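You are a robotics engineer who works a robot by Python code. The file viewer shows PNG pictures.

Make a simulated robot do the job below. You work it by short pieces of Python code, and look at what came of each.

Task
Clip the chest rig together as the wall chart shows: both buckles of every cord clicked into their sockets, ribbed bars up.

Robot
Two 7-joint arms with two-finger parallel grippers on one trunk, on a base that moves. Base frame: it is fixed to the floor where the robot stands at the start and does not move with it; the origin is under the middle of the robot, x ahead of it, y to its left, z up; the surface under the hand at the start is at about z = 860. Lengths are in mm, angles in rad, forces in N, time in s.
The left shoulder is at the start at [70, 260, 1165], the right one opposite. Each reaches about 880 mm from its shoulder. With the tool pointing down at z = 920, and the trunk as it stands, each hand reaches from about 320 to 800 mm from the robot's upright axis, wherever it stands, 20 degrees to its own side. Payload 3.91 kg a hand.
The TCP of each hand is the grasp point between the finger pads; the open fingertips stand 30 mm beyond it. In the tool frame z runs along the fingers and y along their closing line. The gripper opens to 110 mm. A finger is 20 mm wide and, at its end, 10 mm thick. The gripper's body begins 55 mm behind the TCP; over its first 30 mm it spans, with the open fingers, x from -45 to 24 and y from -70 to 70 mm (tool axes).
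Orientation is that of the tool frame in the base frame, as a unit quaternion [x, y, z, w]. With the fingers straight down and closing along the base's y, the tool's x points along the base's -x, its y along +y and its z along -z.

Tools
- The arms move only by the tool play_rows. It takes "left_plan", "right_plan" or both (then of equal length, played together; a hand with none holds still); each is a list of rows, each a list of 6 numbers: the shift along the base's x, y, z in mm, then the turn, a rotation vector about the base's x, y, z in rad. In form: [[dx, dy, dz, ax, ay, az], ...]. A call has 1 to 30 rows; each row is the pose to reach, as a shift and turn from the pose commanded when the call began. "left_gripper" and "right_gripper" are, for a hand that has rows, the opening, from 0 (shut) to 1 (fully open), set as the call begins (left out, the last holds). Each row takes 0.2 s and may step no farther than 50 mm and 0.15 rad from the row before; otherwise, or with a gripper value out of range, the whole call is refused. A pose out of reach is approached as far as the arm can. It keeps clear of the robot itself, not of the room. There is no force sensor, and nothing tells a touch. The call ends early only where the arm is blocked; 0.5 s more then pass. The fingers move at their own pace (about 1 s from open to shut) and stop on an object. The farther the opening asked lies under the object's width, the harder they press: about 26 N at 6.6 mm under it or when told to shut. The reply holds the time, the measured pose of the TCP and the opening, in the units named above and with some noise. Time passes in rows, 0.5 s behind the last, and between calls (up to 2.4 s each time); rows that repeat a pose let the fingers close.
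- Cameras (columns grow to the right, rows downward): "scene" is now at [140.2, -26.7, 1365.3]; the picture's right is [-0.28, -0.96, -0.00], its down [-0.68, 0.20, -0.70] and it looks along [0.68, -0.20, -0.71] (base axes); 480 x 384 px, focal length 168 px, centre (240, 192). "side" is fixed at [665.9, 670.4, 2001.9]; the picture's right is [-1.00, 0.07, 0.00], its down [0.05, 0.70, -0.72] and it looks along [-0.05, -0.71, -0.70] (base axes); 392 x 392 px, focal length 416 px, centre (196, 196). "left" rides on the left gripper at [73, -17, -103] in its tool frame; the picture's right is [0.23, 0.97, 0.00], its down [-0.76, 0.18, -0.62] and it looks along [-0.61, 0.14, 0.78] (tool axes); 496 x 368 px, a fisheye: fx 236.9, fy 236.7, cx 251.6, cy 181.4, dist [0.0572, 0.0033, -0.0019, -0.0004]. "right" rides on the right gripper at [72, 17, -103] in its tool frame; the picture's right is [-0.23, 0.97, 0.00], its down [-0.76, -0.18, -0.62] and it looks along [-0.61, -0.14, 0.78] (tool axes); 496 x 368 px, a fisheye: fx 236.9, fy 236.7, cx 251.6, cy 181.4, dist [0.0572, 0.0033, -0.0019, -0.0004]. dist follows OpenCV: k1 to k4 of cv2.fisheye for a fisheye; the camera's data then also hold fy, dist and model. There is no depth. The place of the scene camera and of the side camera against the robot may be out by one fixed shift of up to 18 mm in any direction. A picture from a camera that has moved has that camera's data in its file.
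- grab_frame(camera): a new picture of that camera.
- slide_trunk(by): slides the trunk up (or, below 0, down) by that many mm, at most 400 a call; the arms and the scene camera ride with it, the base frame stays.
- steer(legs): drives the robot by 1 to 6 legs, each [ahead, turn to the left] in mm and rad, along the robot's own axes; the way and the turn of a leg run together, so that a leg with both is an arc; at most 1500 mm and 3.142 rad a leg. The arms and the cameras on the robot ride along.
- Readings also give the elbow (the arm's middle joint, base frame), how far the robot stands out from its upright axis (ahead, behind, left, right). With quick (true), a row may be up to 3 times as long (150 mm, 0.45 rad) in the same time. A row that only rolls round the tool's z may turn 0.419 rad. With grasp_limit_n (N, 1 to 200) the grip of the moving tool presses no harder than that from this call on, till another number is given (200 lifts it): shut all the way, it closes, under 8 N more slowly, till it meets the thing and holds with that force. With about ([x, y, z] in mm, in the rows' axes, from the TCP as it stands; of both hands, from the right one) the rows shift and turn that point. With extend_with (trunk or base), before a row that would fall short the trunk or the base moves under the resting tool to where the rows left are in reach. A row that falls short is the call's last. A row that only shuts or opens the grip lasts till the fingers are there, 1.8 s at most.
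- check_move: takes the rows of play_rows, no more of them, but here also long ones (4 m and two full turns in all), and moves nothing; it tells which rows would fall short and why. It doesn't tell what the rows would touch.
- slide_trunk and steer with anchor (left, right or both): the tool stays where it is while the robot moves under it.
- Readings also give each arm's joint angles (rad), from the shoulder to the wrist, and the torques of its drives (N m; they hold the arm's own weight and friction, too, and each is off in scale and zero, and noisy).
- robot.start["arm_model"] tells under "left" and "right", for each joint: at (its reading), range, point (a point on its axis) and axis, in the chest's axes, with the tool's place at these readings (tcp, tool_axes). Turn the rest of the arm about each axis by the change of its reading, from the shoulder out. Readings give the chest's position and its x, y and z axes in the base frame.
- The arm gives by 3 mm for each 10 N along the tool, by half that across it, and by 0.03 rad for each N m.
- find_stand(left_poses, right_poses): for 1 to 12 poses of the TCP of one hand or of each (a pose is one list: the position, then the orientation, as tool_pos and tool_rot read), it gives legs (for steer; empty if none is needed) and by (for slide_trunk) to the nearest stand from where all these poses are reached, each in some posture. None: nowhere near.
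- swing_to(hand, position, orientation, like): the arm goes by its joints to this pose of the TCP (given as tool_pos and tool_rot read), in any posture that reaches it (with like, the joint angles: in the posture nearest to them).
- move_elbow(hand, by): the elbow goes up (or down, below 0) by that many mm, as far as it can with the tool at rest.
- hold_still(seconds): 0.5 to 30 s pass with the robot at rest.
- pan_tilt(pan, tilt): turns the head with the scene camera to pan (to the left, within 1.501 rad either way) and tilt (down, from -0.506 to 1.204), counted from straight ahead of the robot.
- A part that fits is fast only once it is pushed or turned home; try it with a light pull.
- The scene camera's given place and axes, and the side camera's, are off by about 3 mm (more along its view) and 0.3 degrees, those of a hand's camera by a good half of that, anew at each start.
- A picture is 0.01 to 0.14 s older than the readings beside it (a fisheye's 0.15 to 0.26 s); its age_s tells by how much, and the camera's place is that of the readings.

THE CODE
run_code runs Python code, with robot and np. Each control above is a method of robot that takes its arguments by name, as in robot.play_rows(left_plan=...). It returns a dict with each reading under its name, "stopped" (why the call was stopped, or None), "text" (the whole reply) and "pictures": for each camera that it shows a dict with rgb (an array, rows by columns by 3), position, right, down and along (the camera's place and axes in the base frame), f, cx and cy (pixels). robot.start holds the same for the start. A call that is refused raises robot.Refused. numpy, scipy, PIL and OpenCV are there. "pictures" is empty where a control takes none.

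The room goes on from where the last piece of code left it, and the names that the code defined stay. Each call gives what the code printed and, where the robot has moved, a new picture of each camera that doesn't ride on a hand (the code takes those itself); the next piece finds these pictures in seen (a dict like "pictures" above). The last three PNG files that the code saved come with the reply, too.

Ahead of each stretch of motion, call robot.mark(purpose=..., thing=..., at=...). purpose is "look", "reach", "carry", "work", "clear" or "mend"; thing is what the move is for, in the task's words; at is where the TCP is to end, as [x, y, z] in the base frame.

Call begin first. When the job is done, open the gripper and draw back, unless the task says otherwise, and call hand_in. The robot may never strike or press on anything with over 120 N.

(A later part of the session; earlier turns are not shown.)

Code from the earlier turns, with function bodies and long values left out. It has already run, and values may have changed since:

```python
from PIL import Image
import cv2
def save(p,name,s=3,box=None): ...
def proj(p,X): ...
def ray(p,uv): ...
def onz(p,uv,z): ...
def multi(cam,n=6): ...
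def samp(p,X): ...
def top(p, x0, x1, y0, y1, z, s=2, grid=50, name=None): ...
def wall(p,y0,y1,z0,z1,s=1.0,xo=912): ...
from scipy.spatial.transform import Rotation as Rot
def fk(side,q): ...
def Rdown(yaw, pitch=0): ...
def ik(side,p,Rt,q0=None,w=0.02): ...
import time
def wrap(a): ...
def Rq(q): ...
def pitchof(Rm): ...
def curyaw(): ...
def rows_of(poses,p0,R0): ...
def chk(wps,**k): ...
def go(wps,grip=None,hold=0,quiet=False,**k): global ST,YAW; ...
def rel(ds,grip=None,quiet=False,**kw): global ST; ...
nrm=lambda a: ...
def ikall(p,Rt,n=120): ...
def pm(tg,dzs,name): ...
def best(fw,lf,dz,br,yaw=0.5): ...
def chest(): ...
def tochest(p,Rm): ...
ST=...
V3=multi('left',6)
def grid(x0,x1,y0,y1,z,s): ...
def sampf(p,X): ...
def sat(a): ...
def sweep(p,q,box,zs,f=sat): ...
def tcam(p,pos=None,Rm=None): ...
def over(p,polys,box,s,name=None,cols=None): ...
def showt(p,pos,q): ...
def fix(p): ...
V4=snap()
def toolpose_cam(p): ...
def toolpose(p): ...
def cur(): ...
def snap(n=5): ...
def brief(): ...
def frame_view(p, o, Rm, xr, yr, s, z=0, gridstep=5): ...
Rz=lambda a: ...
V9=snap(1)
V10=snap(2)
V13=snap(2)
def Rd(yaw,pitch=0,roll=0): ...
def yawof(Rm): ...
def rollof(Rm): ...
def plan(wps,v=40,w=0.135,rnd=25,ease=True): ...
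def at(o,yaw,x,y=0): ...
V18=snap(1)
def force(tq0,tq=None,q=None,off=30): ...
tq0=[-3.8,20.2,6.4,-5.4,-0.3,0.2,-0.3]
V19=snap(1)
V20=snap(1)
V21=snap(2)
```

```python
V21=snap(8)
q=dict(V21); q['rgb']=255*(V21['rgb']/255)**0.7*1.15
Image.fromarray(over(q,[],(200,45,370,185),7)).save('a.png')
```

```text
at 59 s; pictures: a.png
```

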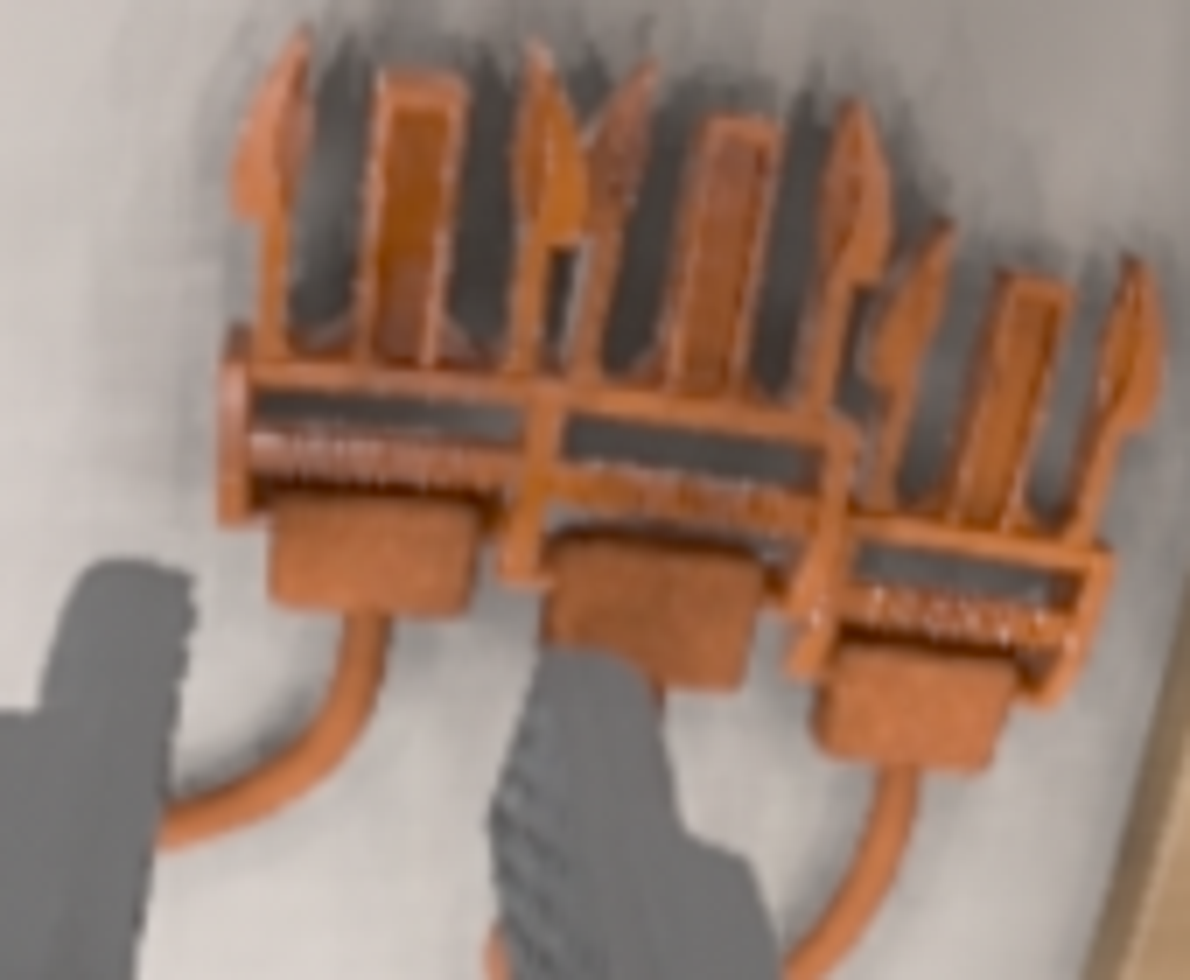

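```python
robot.mark(purpose='mend',thing='orange cords stuck together',at=[772,-655,915])
go([(717.8,-581.5,918,-0.165,0,0.15),(717.8,-581.5,896.5,-0.165,0,0.15)],v=10,grip=70,rnd=5)
rel([(0,0,0)],grip=0)
go([(719,-582,922,-0.16,0,0.15),(770,-650,922,-0.035,0,0.15)],v=20,rnd=12)
V22=snap(2); 
Image.fromarray(np.hstack([over(V22,[],(130,0,400,230),3),top(V22,715,830,-710,-605,872,6,10)[:690]])).save('a.png')
print(onz(V3,[[412,1],[450,25],[485,52]],860))
```

```text
t 60.6 tcp [ 717.2 -581.5  896.7] yaw -0.161 pitch -0.005 roll 0.152 w 69.9 q [ 0.7   2.17 -1.54  1.77 -0.61  0.37 -0.35] tq [-5.1 18.5  6.9 -5.   0.1  0.1 -0.3] 
t 65.8 tcp [ 716.2 -581.2  897. ] yaw -0.160 pitch -0.005 roll 0.154 w 62.3 q [ 0.7   2.17 -1.54  1.77 -0.61  0.37 -0.35] tq [-5.1 17.9  6.2 -5.  -0.   0.1 -0.3] 
t 68.2 tcp [ 772.  -650.5  922.4] yaw -0.034 pitch -0.002 roll 0.146 w 62.2 q [ 0.53  2.04 -1.25  1.5  -0.77  0.48 -0.25] tq [-2.  22.5  6.5 -5.6  0.1  0.1 -0.3] 
[[ 880.08889875 -615.86544699  860.        ]
 [ 879.22091861 -659.30604584  860.        ]
 [ 877.82260886 -712.99747036  860.        ]]
at 69 s; pictures: scene, side, a.png
```

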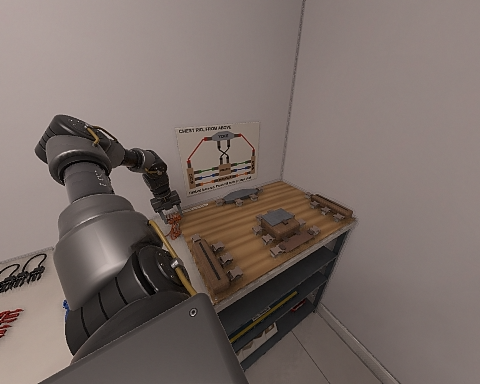

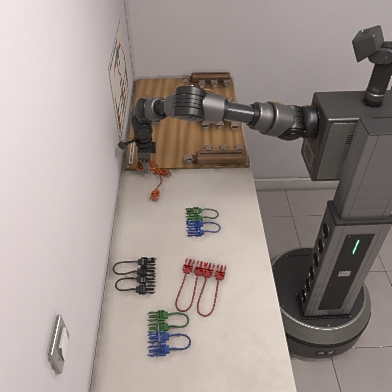

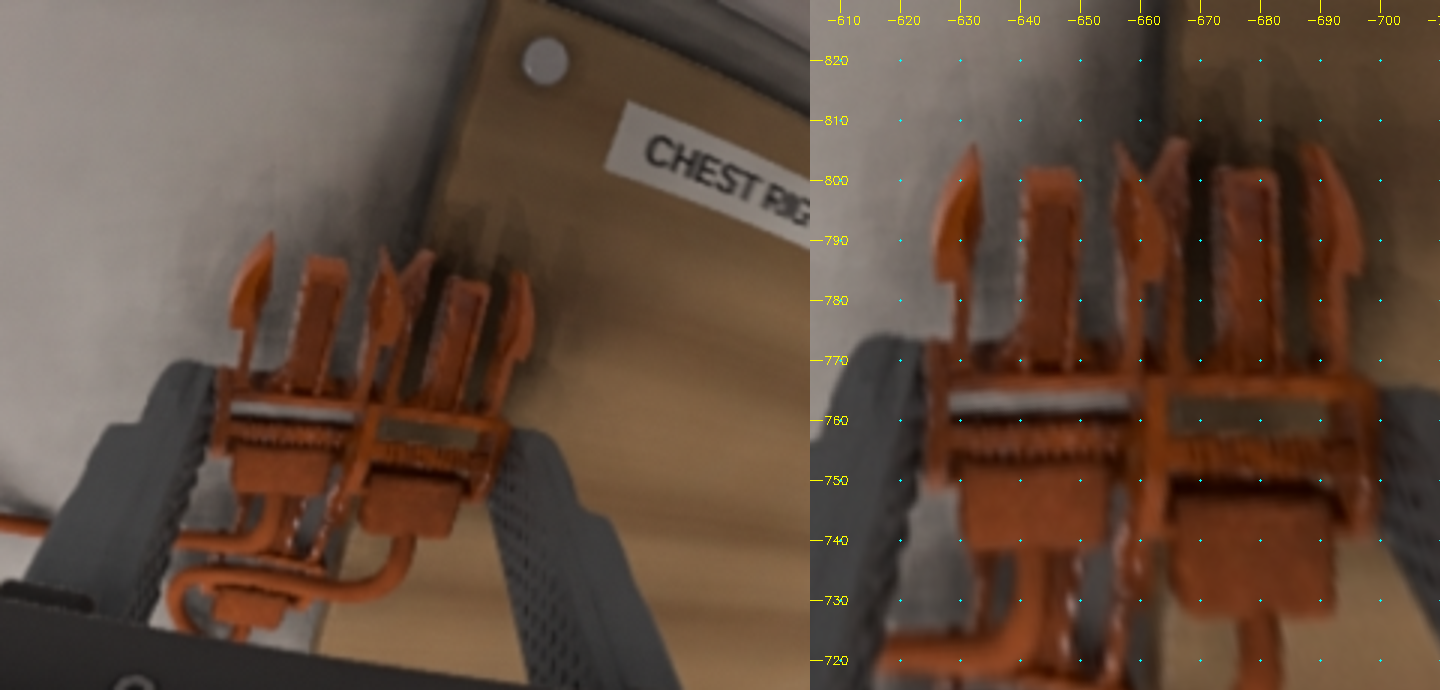

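```python
def tri(obs):
    A=np.zeros((3,3));b=np.zeros(3)
    for p,uv in obs:
        d=ray(p,uv);M=np.eye(3)-np.outer(d,d);A+=M;b+=M@p['position']
    X=np.linalg.solve(A,b); return X.round(1),[np.round(proj(p,X)-uv,1) for p,uv in obs]
px=lambda u,v,s=3,o=(0,0):np.array([u,v])/s+o-0.5+0.5/s
print(tri([(V3,px(1387,201)),(V22,px(546,61,3,(130,0)))]))
print(tri([(V3,px(1421,234)),(V22,px(628,101,3,(130,0)))]))
print(tri([(V3,px(1399,281)),(V22,px(605,170,3,(130,0)))]))
q=dict(V22); q['rgb']=255*(V22['rgb']/255)**0.7*1.2
tq_=tcam(q,V22['tcp'],V22['R'])
FL=np.diag([1.,-1,-1])
a=frame_view(q,V22['tcp']+V22['R']@[0,0,22],V22['R']@FL,(-35,50),(-40,40),8)
b=top(q,780,865,-700,-640,872,8,5)
Image.fromarray(np.hstack([a,b])).save('a.png')
```

```text
(array([ 852. , -681.8,  869.6]), [array([ 0.1, -0.4]), array([-0.1,  0.6])])
(array([ 849.3, -703.5,  867.9]), [array([ 0.1, -0.3]), array([-0.1,  0.4])])
(array([ 832.8, -702.9,  868.7]), [array([ 0.1, -0.3]), array([-0. ,  0.4])])
at 69 s; pictures: a.png
```

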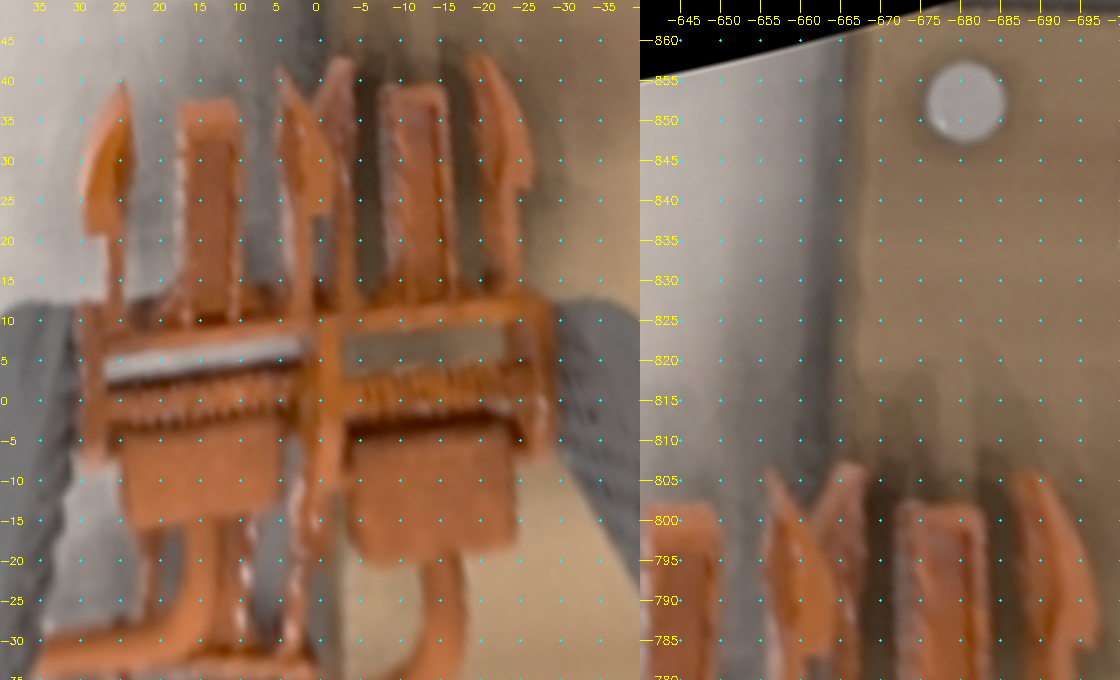

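```python
go([(772,-657.5,912,-0.035,0,0.12),(772,-658.3,904.5,-0.035,0,0.12)],v=8,rnd=3)
rel([(0,0,0)],grip=68)
go([(771,-657,925,-0.035,0,0.06),(766,-650,927,-0.035,0,0)],v=12,rnd=5)
V23=snap(2); q=dict(V23); q['rgb']=255*(V23['rgb']/255)**0.7*1.2
top(q,705,830,-710,-610,874,7,10,'a.png')
```

```text
t 72.4 tcp [ 770.9 -656.8  904.6] yaw -0.034 pitch 0.010 roll 0.124 w 62.2 q [ 0.51  1.99 -1.24  1.49 -0.77  0.44 -0.24] tq [-0.9 22.4  7.2 -5.9 -0.1  0.2 -0.3] 
t 73.5 tcp [ 771.3 -657.7  905.2] yaw -0.033 pitch -0.000 roll 0.118 w 68.3 q [ 0.5   1.99 -1.23  1.48 -0.78  0.45 -0.24] tq [-1.9 22.9  7.2 -6.3 -0.   0.3 -0.4] 
t 74.8 tcp [ 765.2 -648.8  927. ] yaw -0.043 pitch 0.006 roll 0.002 w 68.3 q [ 0.37  2.01 -1.08  1.49 -0.92  0.45 -0.26] tq [-0.6 23.7  7.  -6.3 -0.3  0.2 -0.3]
at 75 s; pictures: scene, side, a.png
```

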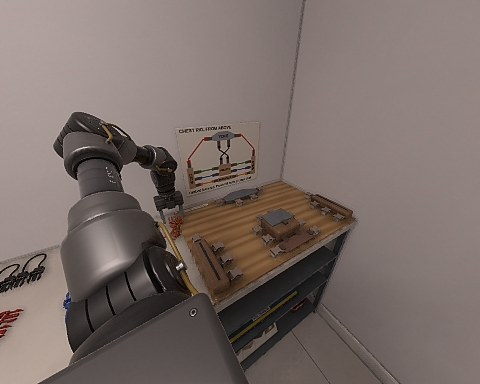

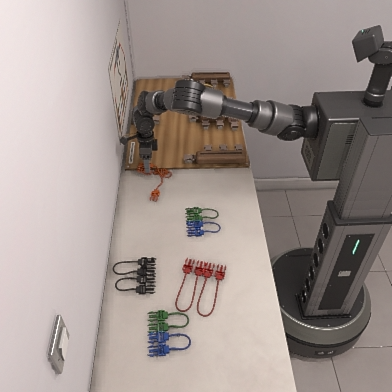

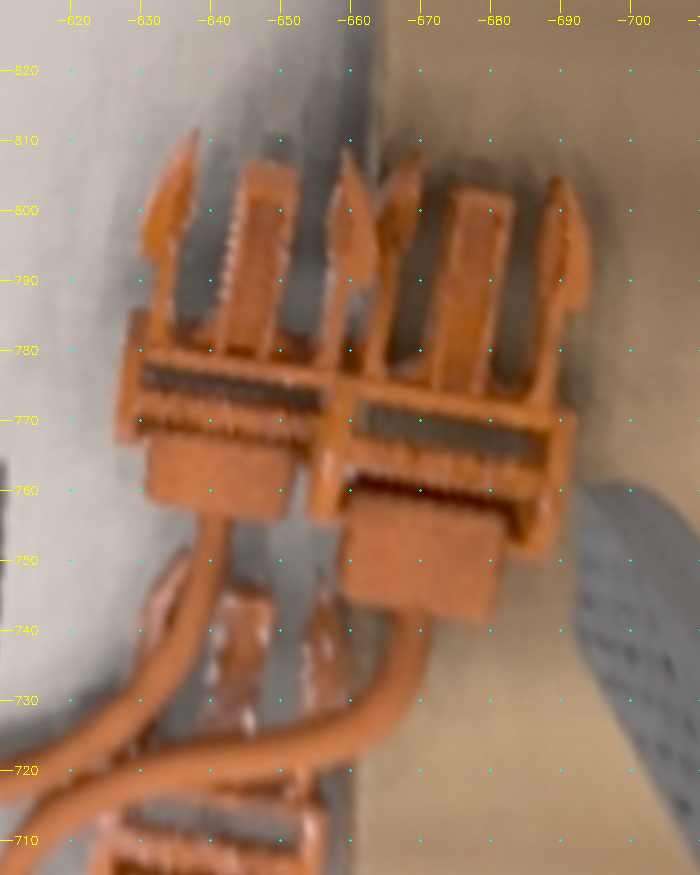

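```python
go([(771,-645,922,-0.1)],grip=0,hold=3)
tq0=ST['left_joint torques']
go([(771,-645,888,-0.1)],v=6); print(force(tq0))
def gm(p,g=0.7,k=1.2):
    q=dict(p); q['rgb']=255*(p['rgb']/255)**g*k; return q
V24=snap(1); over(gm(V24),[],(170,30,370,200),4,'a.png');
```

```text
t 75.7 tcp [ 770.9 -647.4  922.9] yaw -0.096 pitch -0.002 roll -0.001 w 0.0 q [ 0.35  2.   -1.09  1.46 -0.91  0.48 -0.33] tq [-0.3 24.7  6.5 -5.8 -0.2  0.  -0.3] 
t 77.6 tcp [ 771.4 -643.9  908. ] yaw -0.093 pitch 0.029 roll 0.010 w 0.0 q [ 0.38  1.98 -1.15  1.46 -0.85  0.43 -0.31] tq [-4.6  3.5 -1.2  0.7 -0.6  0.7 -0.3] 
[ -1.8   0.3 -41.5]
at 78 s; pictures: scene, side, a.png
```

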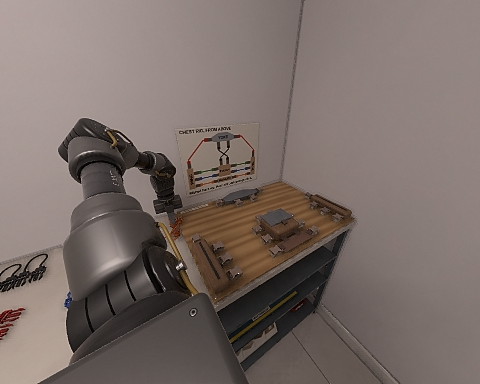

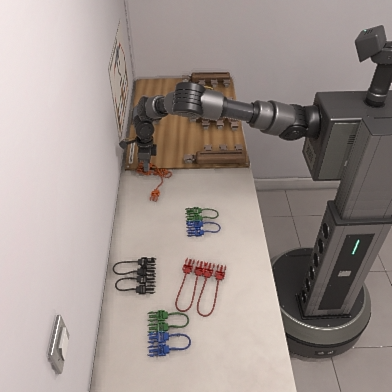

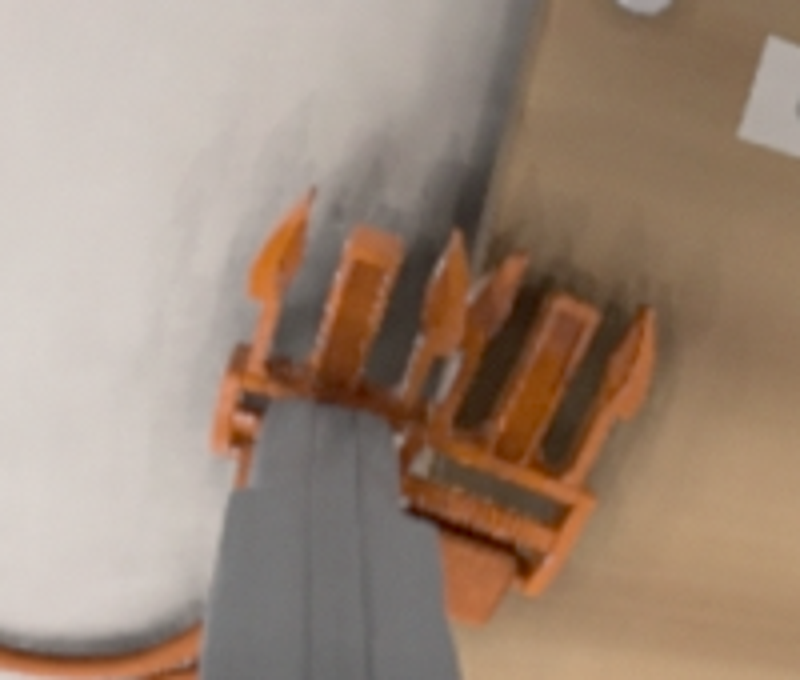

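```python
V24=snap(6); a=top(gm(V24),735,820,-700,-620,876,9,5); b=over(gm(V24),[],(215,70,345,197),6)
Image.fromarray(np.hstack([a[:760],b[:760]])).save('a.png')
```

```text
at 78 s; pictures: a.png
```

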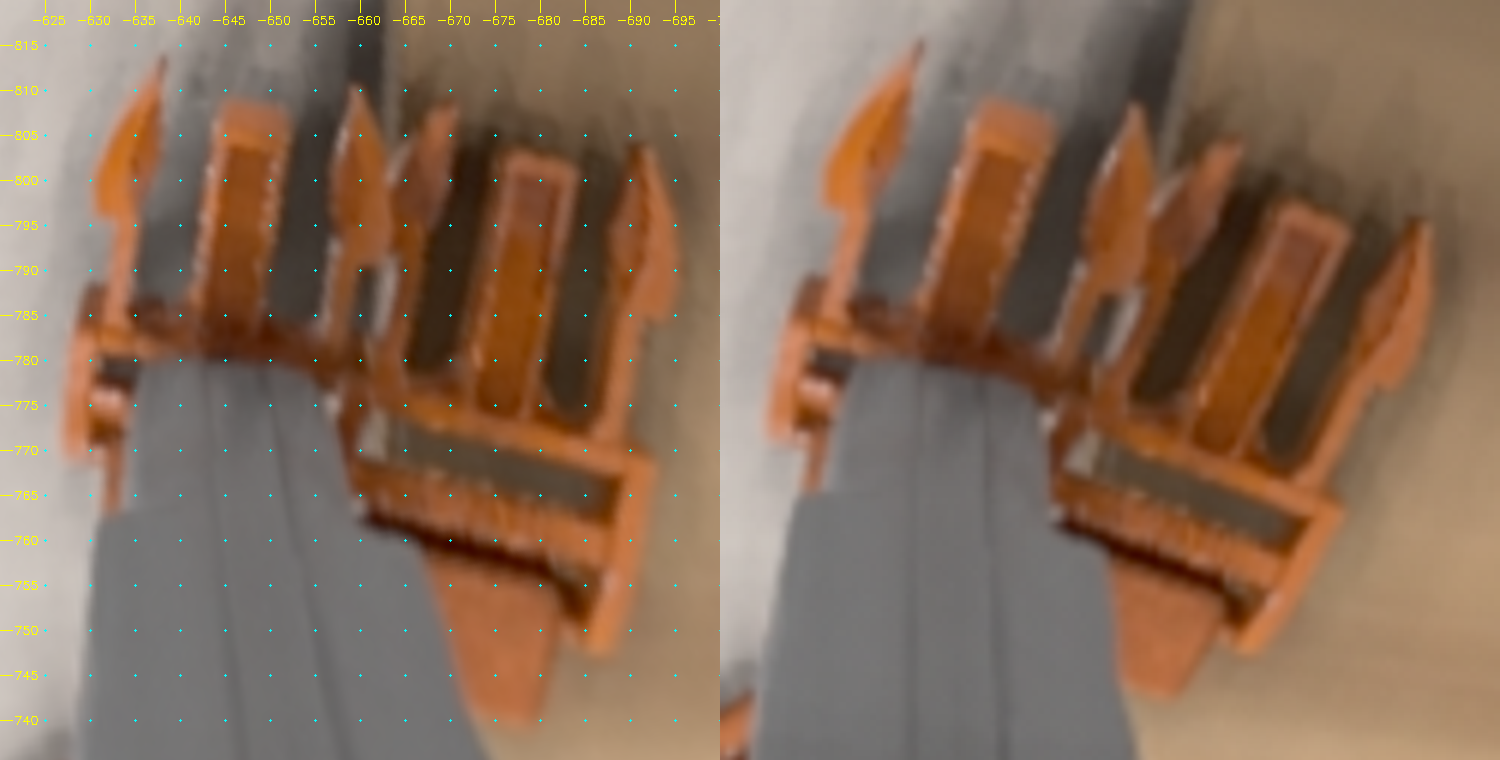

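```python
ST=robot.hold_still(seconds=8); brief(); print(force(tq0))
V25=snap(6); Image.fromarray(np.hstack([over(gm(V24),[],(215,70,345,197),5),over(gm(V25),[],(215,70,345,197),5)])).save('a.png')
print(np.abs(V25['rgb']-V24['rgb'])[70:197,215:345].mean())
```

```text
t 85.7 tcp [ 770.1 -645.1  907.2] yaw -0.094 pitch 0.019 roll 0.009 w 0.0 q [ 0.37  1.97 -1.14  1.46 -0.86  0.44 -0.32] tq [-4.5  6.2 -0.8 -1.4 -0.8 -0.1 -0.4] 
[  1.1   1.4 -37.5]
5.5615354
at 86 s; pictures: scene, side, a.png
```

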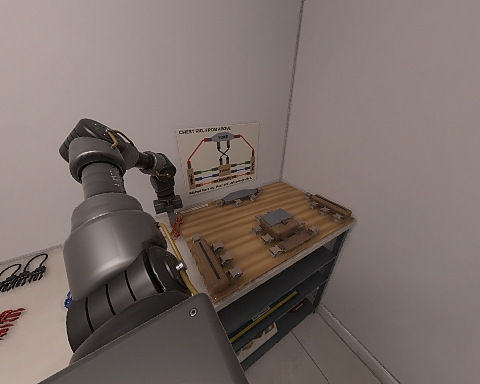

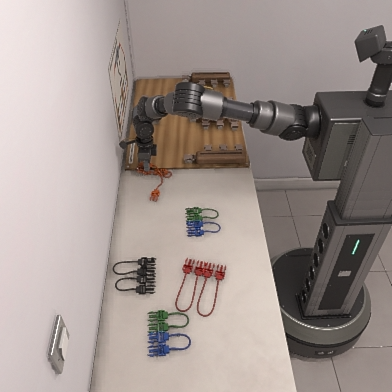

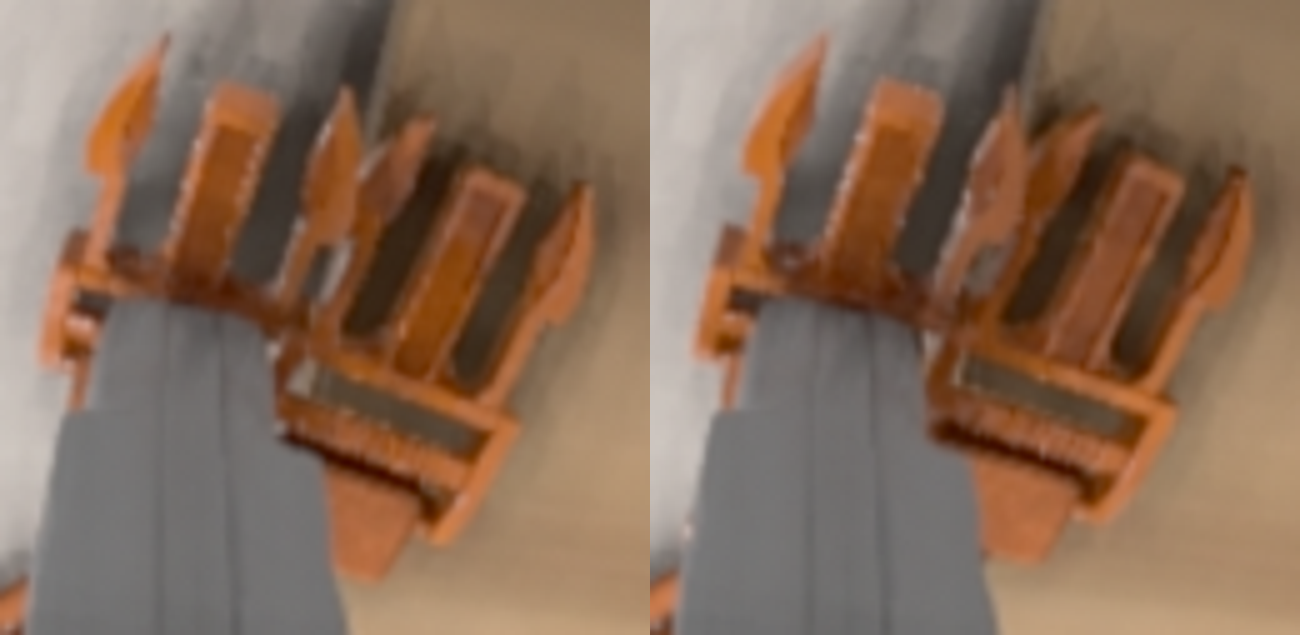

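```python
rel([(0,0,-2),(0,0,-4)]); V26=snap(2)
ST=robot.hold_still(seconds=8); brief(); print(force(tq0))
V27=snap(4); Image.fromarray(np.hstack([over(gm(V26),[],(215,70,345,197),5),over(gm(V27),[],(215,70,345,197),5)])).save('a.png')
```

```text
t 86.3 tcp [ 769.9 -644.9  906.9] yaw -0.095 pitch 0.023 roll 0.010 w 0.0 q [ 0.38  1.97 -1.14  1.45 -0.85  0.44 -0.32] tq [-5.5  2.5 -2.1  0.1 -0.8  0.1 -0.3] 
t 94.3 tcp [ 771.3 -644.8  906.3] yaw -0.093 pitch 0.027 roll 0.009 w 0.0 q [ 0.38  1.97 -1.14  1.45 -0.85  0.43 -0.32] tq [-5.4  2.7 -0.7  0.8 -0.7  0.6 -0.4] 
[ -1.7   0.2 -42.3]
at 94 s; pictures: scene, side, a.png
```

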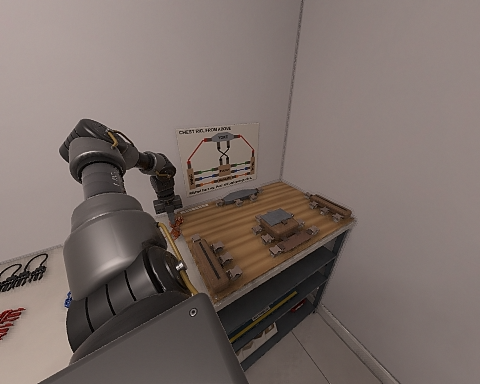

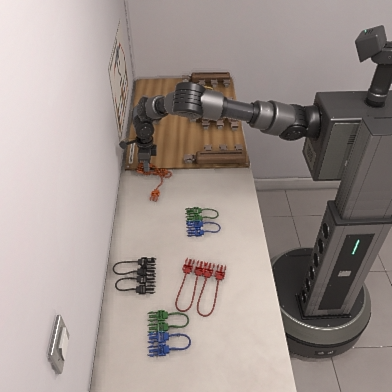

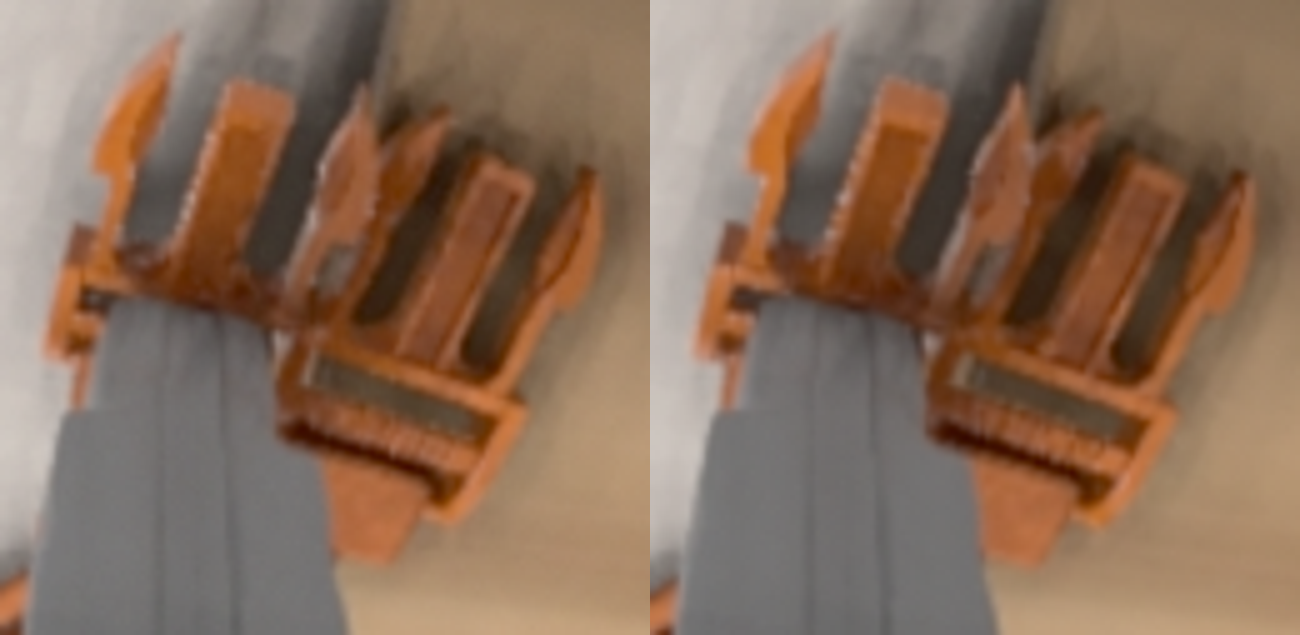

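```python
rel([(0,0,10),(0,0,20),(0,0,30),(-6,0,38),(-12,0,42)])
V28=snap(6); Image.fromarray(np.hstack([top(gm(V28),730,825,-705,-615,874,8,5),over(gm(V28),[],(200,35,327,162),6)[:760]])).save('a.png')
```

```text
t 95.8 tcp [ 759.7 -644.1  924.4] yaw -0.098 pitch -0.000 roll -0.001 w 0.0 q [ 0.38  2.03 -1.11  1.52 -0.9   0.45 -0.3 ] tq [-1.3 23.4  7.  -5.8 -0.4  0.2 -0.3]
at 96 s; pictures: scene, side, a.png
```

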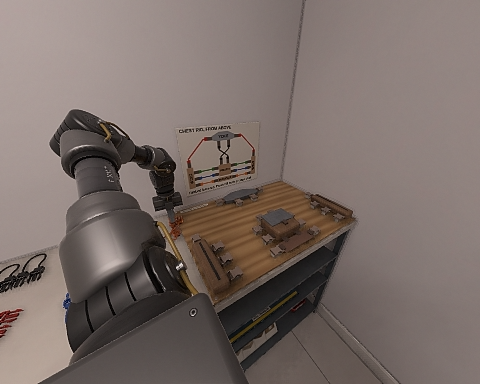

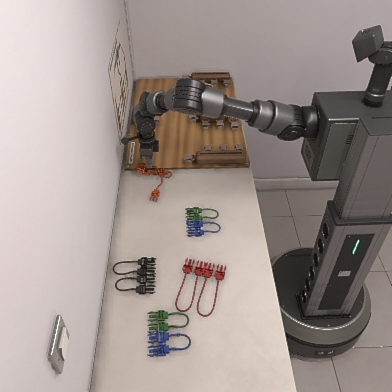

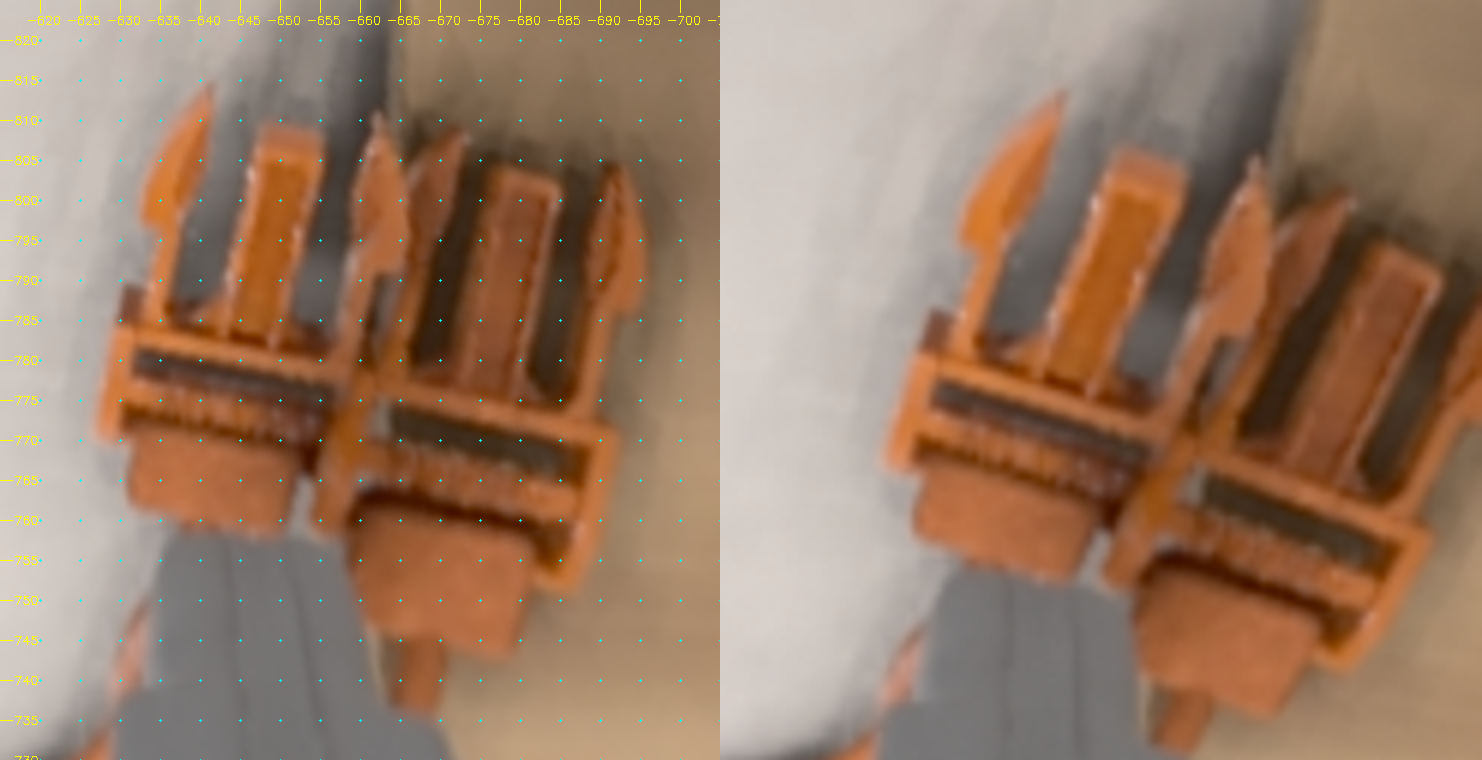

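```python
from scipy.optimize import minimize
def prism(poly,z0,z1):
    poly=np.array(poly,float); z0=np.broadcast_to(z0,len(poly)); z1=np.broadcast_to(z1,len(poly))
    return np.vstack([np.c_[poly,z0],np.c_[poly,z1]])
def bx(x0,x1,y0,y1,z0,z1): return prism([(x0,y0),(x1,y0),(x1,y1),(x0,y1)],z0,z1)
BP0=dict(H=10.4,W=16.15,L=20.3,pz0=2.,pz1=8.4,tz0=1.,tz1=9.,tl=29.8,tw=10.4,tip=31.,tipy=10.1,barb=15.5,gl=27.2,gw=3.7,rz0=5.,rz1=9.5,rx0=-12.,rx1=-7.5,bz1=5.,rr=7.,ay=11.6)
def bmodel(b,prongs=True):
    P=[]
    for s in (1,-1):
        y0,y1=s*(b['W']-3.2),s*b['W']
        P.append(np.vstack([bx(-12,0,y0,y1,0,b['H']),bx(-b['L'],-12,y0,y1,0,b['rr'])]))
        if prongs:
            P.append(bx(0,15,s*(b['ay']-1.15),s*(b['ay']+1.15),b['pz0'],b['pz1']))
            m=(b['pz0']+b['pz1'])/2
            P.append(np.vstack([prism([(13.8,s*10.6),(13.8,s*(b['barb']-.5)),(17.5,s*b['barb']),(23,s*(b['barb']-1.2)),(23,s*9.6)],b['pz0'],b['pz1']),prism([(b['tip'],s*(b['tipy']+.4)),(b['tip'],s*(b['tipy']-.4))],m-1.2,m+1.2)]))
    P+=[bx(-2.7,0,-14,14,0,b['H']),bx(b['rx0'],b['rx1'],-14,14,b['rz0'],b['rz1']),bx(-b['L']+.5,-15,-14,14,0,b['bz1']),bx(-b['tl'],-15,-b['tw'],b['tw'],b['tz0'],b['tz1'])]
    P+=[bx(0,b['gl'],-b['gw'],b['gw'],b['pz0'],b['pz1']),prism([(0,-7.5),(4,-3.7),(4,3.7),(0,7.5)],4.4,6)]
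    P.append(bx(-b['tl']-4,-b['tl'],-2.4,2.4,3.3,7))
    return [q-[0,0,5.2] for q in P]     # origin: middle of the frame's front face
def Rb(yaw,pitch=0,roll=0): return Rot.from_euler('ZYX',[yaw,-pitch,roll]).as_matrix()  # pitch>0 nose up, roll>0 left side up
def place(M,ps): 
    Rm=Rb(*ps[3:6]); return [q@Rm.T+ps[:3] for q in M]
SS=6
def render(p,parts,box,sig=0.9):
    w,h=box[2]-box[0],box[3]-box[1]; im=np.zeros((h*SS,w*SS),np.uint8)
    n=np.cumsum([0]+[len(q) for q in parts]); uv=(proj(p,np.vstack(parts))+0.5-box[:2])*SS-0.5
    for i in range(len(parts)):
        hull=cv2.convexHull(np.round(uv[n[i]:n[i+1]]*16).astype(np.int32)); cv2.fillConvexPoly(im,hull,255,cv2.LINE_8,4)
    return cv2.GaussianBlur(cv2.resize(im.astype(np.float32)/255,(w,h),interpolation=cv2.INTER_AREA),(0,0),sig)
def fg(p,col):
    a=p['rgb'].astype(np.float32); r,g,b=a[...,0],a[...,1],a[...,2]
    if col in('orange','red'):
        c=(r-g)/(r+g+12); return np.clip((c-0.10)/0.17,0,1)
    if col=='blue': return np.clip(((b-r)/(b+r+12)+0.03)/0.22,0,1)
    if col=='green': return np.clip(((g-r)/(g+r+12)+0.02)/0.16,0,1)
def fingers(p):
    w=p['w']/2+0.6; P=[]
    for s in(1,-1): P+=[bx(-10.3,10.3,s*w,s*(w+10.3),0,30.3),bx(-10.3,10.3,s*w,s*(w+18),-55,10)]
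    P.append(bx(-45,24.5,-70,70,-85,-55))
    return [q@p['R'].T+p['tcp'] for q in P]
def roi(p,parts,m=7):
    uv=proj(p,np.vstack(parts)); return np.array([max(0,uv[:,0].min()-m),max(0,uv[:,1].min()-m),min(496,uv[:,0].max()+m),min(368,uv[:,1].max()+m)]).astype(int)
def setup(p,parts,col,m=7,fing=True):
    box=roi(p,parts,m); F=fg(p,col)[box[1]:box[3],box[0]:box[2]]
    near=cv2.dilate((render(p,parts,box)>0.3).astype(np.uint8),cv2.getStructuringElement(cv2.MORPH_ELLIPSE,(2*m-3,2*m-3)))
    Wt=near*((render(p,fingers(p),box)<0.05) if fing and 'w' in p else 1)
    return box,cv2.GaussianBlur(F,(0,0),0.5),Wt.astype(np.float32)
def gn(f,x0,steps,it=12,prior=None):
    x=np.array(x0,float); steps=np.array(steps,float); idx=np.nonzero(steps)[0]; lam=1e-3
    def ff(x): 
        r=f(x); return r if prior is None else np.r_[r,(x-x0)*prior]
    r=ff(x)
    for _ in range(it):
        J=[]
        for i in idx:
            d=np.zeros_like(x);d[i]=steps[i]; J.append((ff(x+d)-ff(x-d))/2)
        J=np.array(J).T; Hs=J.T@J; ok=False
        for _ in range(6):
            dx=-np.linalg.solve(Hs+lam*np.diag(np.diag(Hs))+1e-9*np.eye(len(idx)),J.T@r); y=x.copy(); y[idx]+=dx*steps[idx]; r2=ff(y)
            if r2@r2<r@r: x,r=y,r2; lam/=3; ok=True; break
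            lam*=6
        if not ok or np.abs(dx).max()<0.03: break
    return x,r@r
def outline(p,parts,box,s=5,g=0.75):
    im=over(gm(p,g,1.15),[],box,s); m=render(p,parts,np.array(box),0.3); m=cv2.resize(m,(im.shape[1],im.shape[0]),interpolation=cv2.INTER_CUBIC)
    cs,_=cv2.findContours((m>0.5).astype(np.uint8),cv2.RETR_LIST,cv2.CHAIN_APPROX_NONE); cv2.drawContours(im,cs,-1,(0,255,255),1); return im
def hs(ims,name='a.png'):
    h=max(i.shape[0] for i in ims); Image.fromarray(np.hstack([np.pad(i,((0,h-i.shape[0]),(0,4),(0,0))) for i in ims])).save(name)
V3['w']=V4['w']=30.3
# calibrate the shape on flat-lying buckles seen from several directions
obs=[(V4,[(784.5,-507,-.043),(786.2,-468.8,-.043),(787.4,-439.8,-.043),(789,-401.5,-.043)]),(V3,[(785.4,-507,-.043),(787,-468.8,-.043),(788.2,-439.8,-.043),(790,-401.5,-.043)]),(V9,[(772,-440,0.38)]),(V10,[(713.5,-621.5,-.29)]),(V13,[(713.2,-623,-.29),(710,-549.2,-.58),(694,-573.6,-.58)])]
BP=dict(BP0); poses=[np.array([[x,y,865.2,a,0,0] for x,y,a in o]) for p,o in obs]
t0=time.time()
for rnd in range(3):
    M=bmodel(BP); sets=[]
    for k,(p,o) in enumerate(obs):
        S_=setup(p,sum([place(M,q) for q in poses[k]],[]),'orange'); sets.append(S_)
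        f=lambda x:((render(p,sum([place(M,q) for q in x.reshape(-1,6)],[]),S_[0])-S_[1])*S_[2]).ravel()
        x,e=gn(f,poses[k].ravel(),np.tile([.3,.3,0,.01,0,0],len(o)),it=5); poses[k]=x.reshape(-1,6)
    keys=[k for k in BP if k not in('H',)]
    def f(x):
        M=bmodel({**BP,**dict(zip(keys,x))}); return np.concatenate([((render(p,sum([place(M,q) for q in poses[k]],[]),sets[k][0])-sets[k][1])*sets[k][2]).ravel() for k,(p,o) in enumerate(obs)])
    x,e=gn(f,[BP[k] for k in keys],[.3]*len(keys),it=4,prior=np.ones(len(keys))*0.7); BP.update(zip(keys,x)); print(e,time.time()-t0)
print({k:round(float(v),1) for k,v in BP.items()}); M=bmodel(BP)
for q in poses: print(q[:,[0,1,3]].round(3))
hs([outline(obs[k][0],sum([place(M,q) for q in poses[k]],[]),sets[k][0],4) for k in (0,2,3)])
```

```text
1681.5893192765418 3.127408027648926
1785.912213250282 6.136507511138916
1832.4008849139384 9.092355489730835
{'H': 10.4, 'W': 16.1, 'L': 21.1, 'pz0': 2.0, 'pz1': 8.5, 'tz0': 3.6, 'tz1': 3.5, 'tl': 32.1, 'tw': 11.2, 'tip': 30.6, 'tipy': 10.3, 'barb': 15.8, 'gl': 27.0, 'gw': 3.9, 'rz0': 8.6, 'rz1': 8.6, 'rx0': -12.3, 'rx1': -6.2, 'bz1': 6.9, 'rr': 5.8, 'ay': 11.6}
[[ 7.83960e+02 -5.08210e+02 -4.10000e-02]
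 [ 7.85263e+02 -4.69358e+02 -4.50000e-02]
 [ 7.86337e+02 -4.39346e+02 -6.00000e-02]
 [ 7.87951e+02 -4.00457e+02 -6.10000e-02]]
[[ 7.84886e+02 -5.08322e+02 -4.10000e-02]
 [ 7.86366e+02 -4.69284e+02 -5.40000e-02]
 [ 7.87370e+02 -4.39516e+02 -5.40000e-02]
 [ 7.88881e+02 -4.00726e+02 -6.50000e-02]]
[[ 7.71447e+02 -4.38874e+02  3.03000e-01]]
[[ 7.13409e+02 -6.22215e+02 -2.87000e-01]]
[[ 7.12257e+02 -6.23845e+02 -2.86000e-01]
 [ 7.09272e+02 -5.49294e+02 -5.72000e-01]
 [ 6.92867e+02 -5.74164e+02 -5.77000e-01]]
at 96 s; pictures: a.png
```

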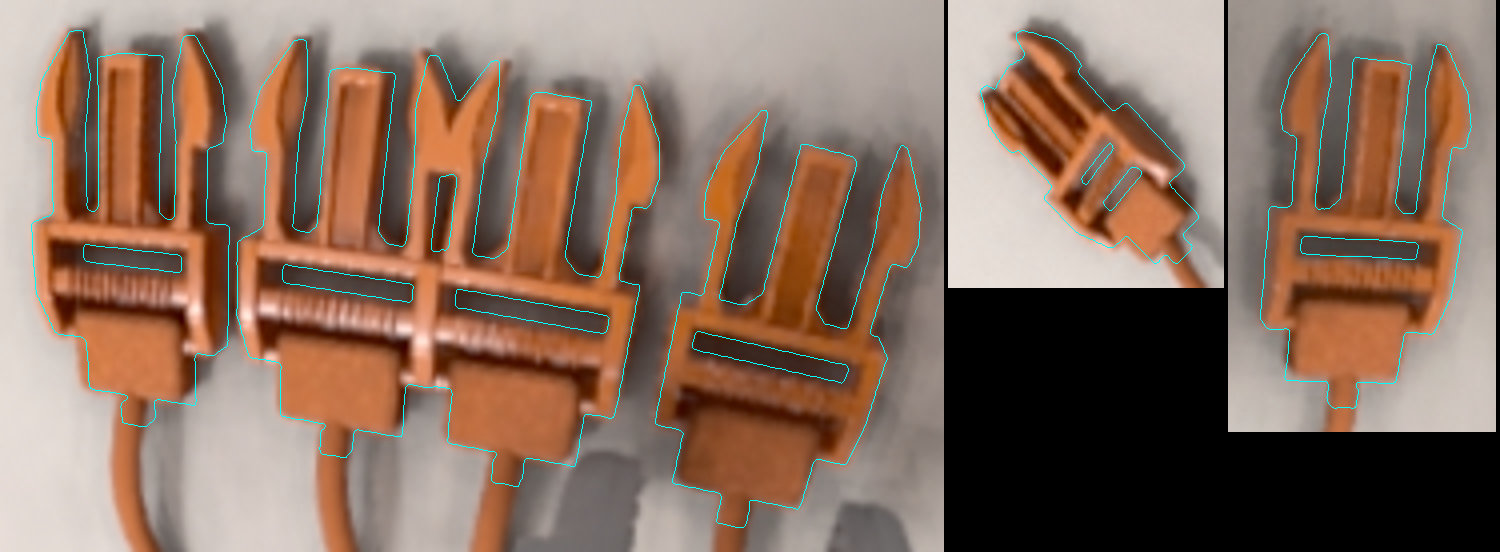

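```python
BP.update(tz0=0.5,tz1=7.,tl=30.8,tw=10.9,rz0=6.,rz1=9.5,rx0=-12.,rx1=-7.,bz1=5.5); M=bmodel(BP)
def fitb(p,col,ps,free=(1,1,1,1,1,1),prior=None,it=10,rounds=2,m=7):
    ps=np.array(ps,float).reshape(-1,6)
    for r in range(rounds):
        S_=setup(p,sum([place(M,q) for q in ps],[]),col,m)
        f=lambda x:((render(p,sum([place(M,q) for q in x.reshape(-1,6)],[]),S_[0])-S_[1])*S_[2]).ravel()
        x,e=gn(f,ps.ravel(),np.tile(np.array([.3,.3,.8,.01,.03,.03])*free,len(ps)),it=it,prior=None if prior is None else np.tile(prior,len(ps))); ps=x.reshape(-1,6)
    return ps,e/S_[2].sum(),S_[0]
ims=[]
for p,init in [(V28,[(783,-645,870,-.15,.25,-.1),(777,-675,874,-.17,-.05,-.1)]),(V23,[(781,-644,872,-.11,.25,-.1),(776,-674,876,-.11,-.1,-.1)]),(V21,[(730,-571,869,-.15,.15,-.15),(724,-600,873,-.16,-.15,-.15)]),(V13,[(709.3,-549.3,865.2,-.57,0,0),(692.9,-574.2,865.2,-.577,0,0)])]:
    ps,e,box=fitb(p,'orange',init); print(ps.round(3),e)
    Rc=Rb(*ps[0,3:]); print('  B in C:',(Rc.T@(ps[1,:3]-ps[0,:3])).round(1),(Rot.from_matrix(Rc.T@Rb(*ps[1,3:])).as_euler('ZYX')*[1,-1,1]).round(2))
    ims.append(outline(p,sum([place(M,q) for q in ps],[]),box,4))
hs(ims[:3])
```

```text
[[ 7.84331e+02 -6.45940e+02  8.76240e+02 -1.79000e-01  3.55000e-01
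  -1.40000e-02]
 [ 7.81467e+02 -6.71656e+02  8.89184e+02 -2.10000e-01 -9.00000e-03
   3.10000e-01]] 0.025775895
  B in C: [  6.1 -26.   11.2] [-0.03 -0.36  0.31]
[[ 7.81898e+02 -6.44506e+02  8.76577e+02 -1.23000e-01  3.52000e-01
  -3.50000e-02]
 [ 7.80312e+02 -6.71639e+02  8.87278e+02 -1.75000e-01 -4.80000e-02
   2.22000e-01]] 0.033837747
  B in C: [  5.3 -27.4   8.5] [-0.04 -0.4   0.24]
[[ 7.28579e+02 -5.71708e+02  8.67847e+02 -1.45000e-01  1.58000e-01
   3.70000e-02]
 [ 7.23496e+02 -6.00969e+02  8.69946e+02 -1.71000e-01 -1.66000e-01
   3.70000e-02]] 0.05324861
  B in C: [ -0.5 -29.6   3.3] [-0.04 -0.32 -0.01]
[[ 7.09269e+02 -5.49260e+02  8.65057e+02 -5.75000e-01 -1.10000e-02
   7.20000e-02]
 [ 6.92247e+02 -5.74159e+02  8.63542e+02 -5.86000e-01 -3.10000e-02
   2.60000e-02]] 0.029495185
  B in C: [ -0.7 -30.2   0.6] [-0.01 -0.02 -0.05]
at 96 s; pictures: a.png
```

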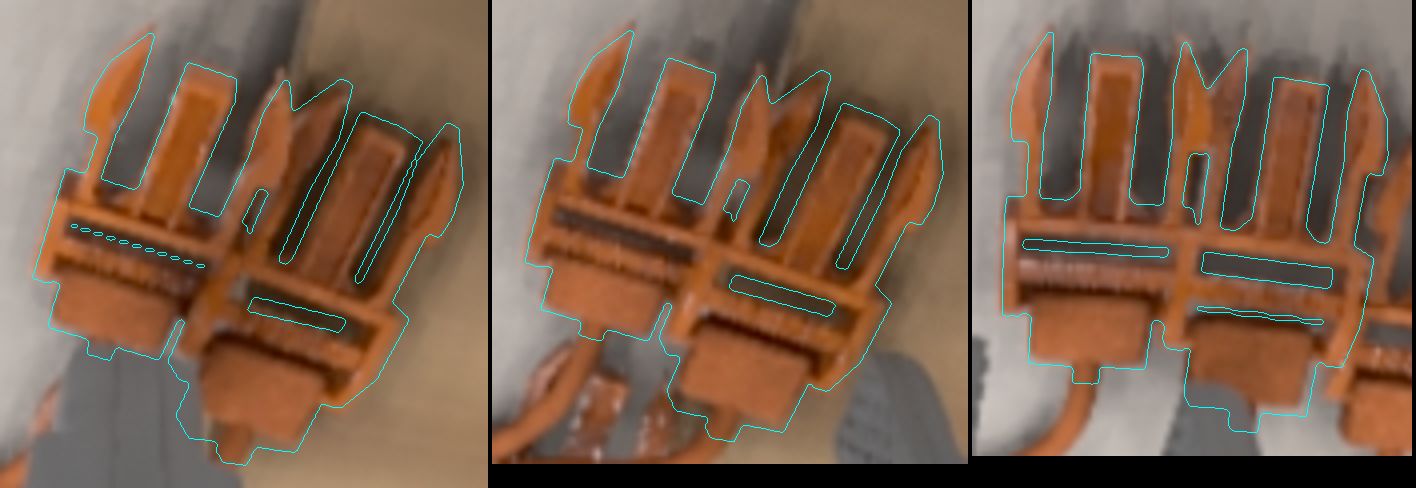

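```python
S4=multi('side',6); top(S4,380,900,-720,-230,864,2,50,'a.png'); save(gm(V28),'b.png',2)
```

```text
at 96 s; pictures: a.png, b.png
```

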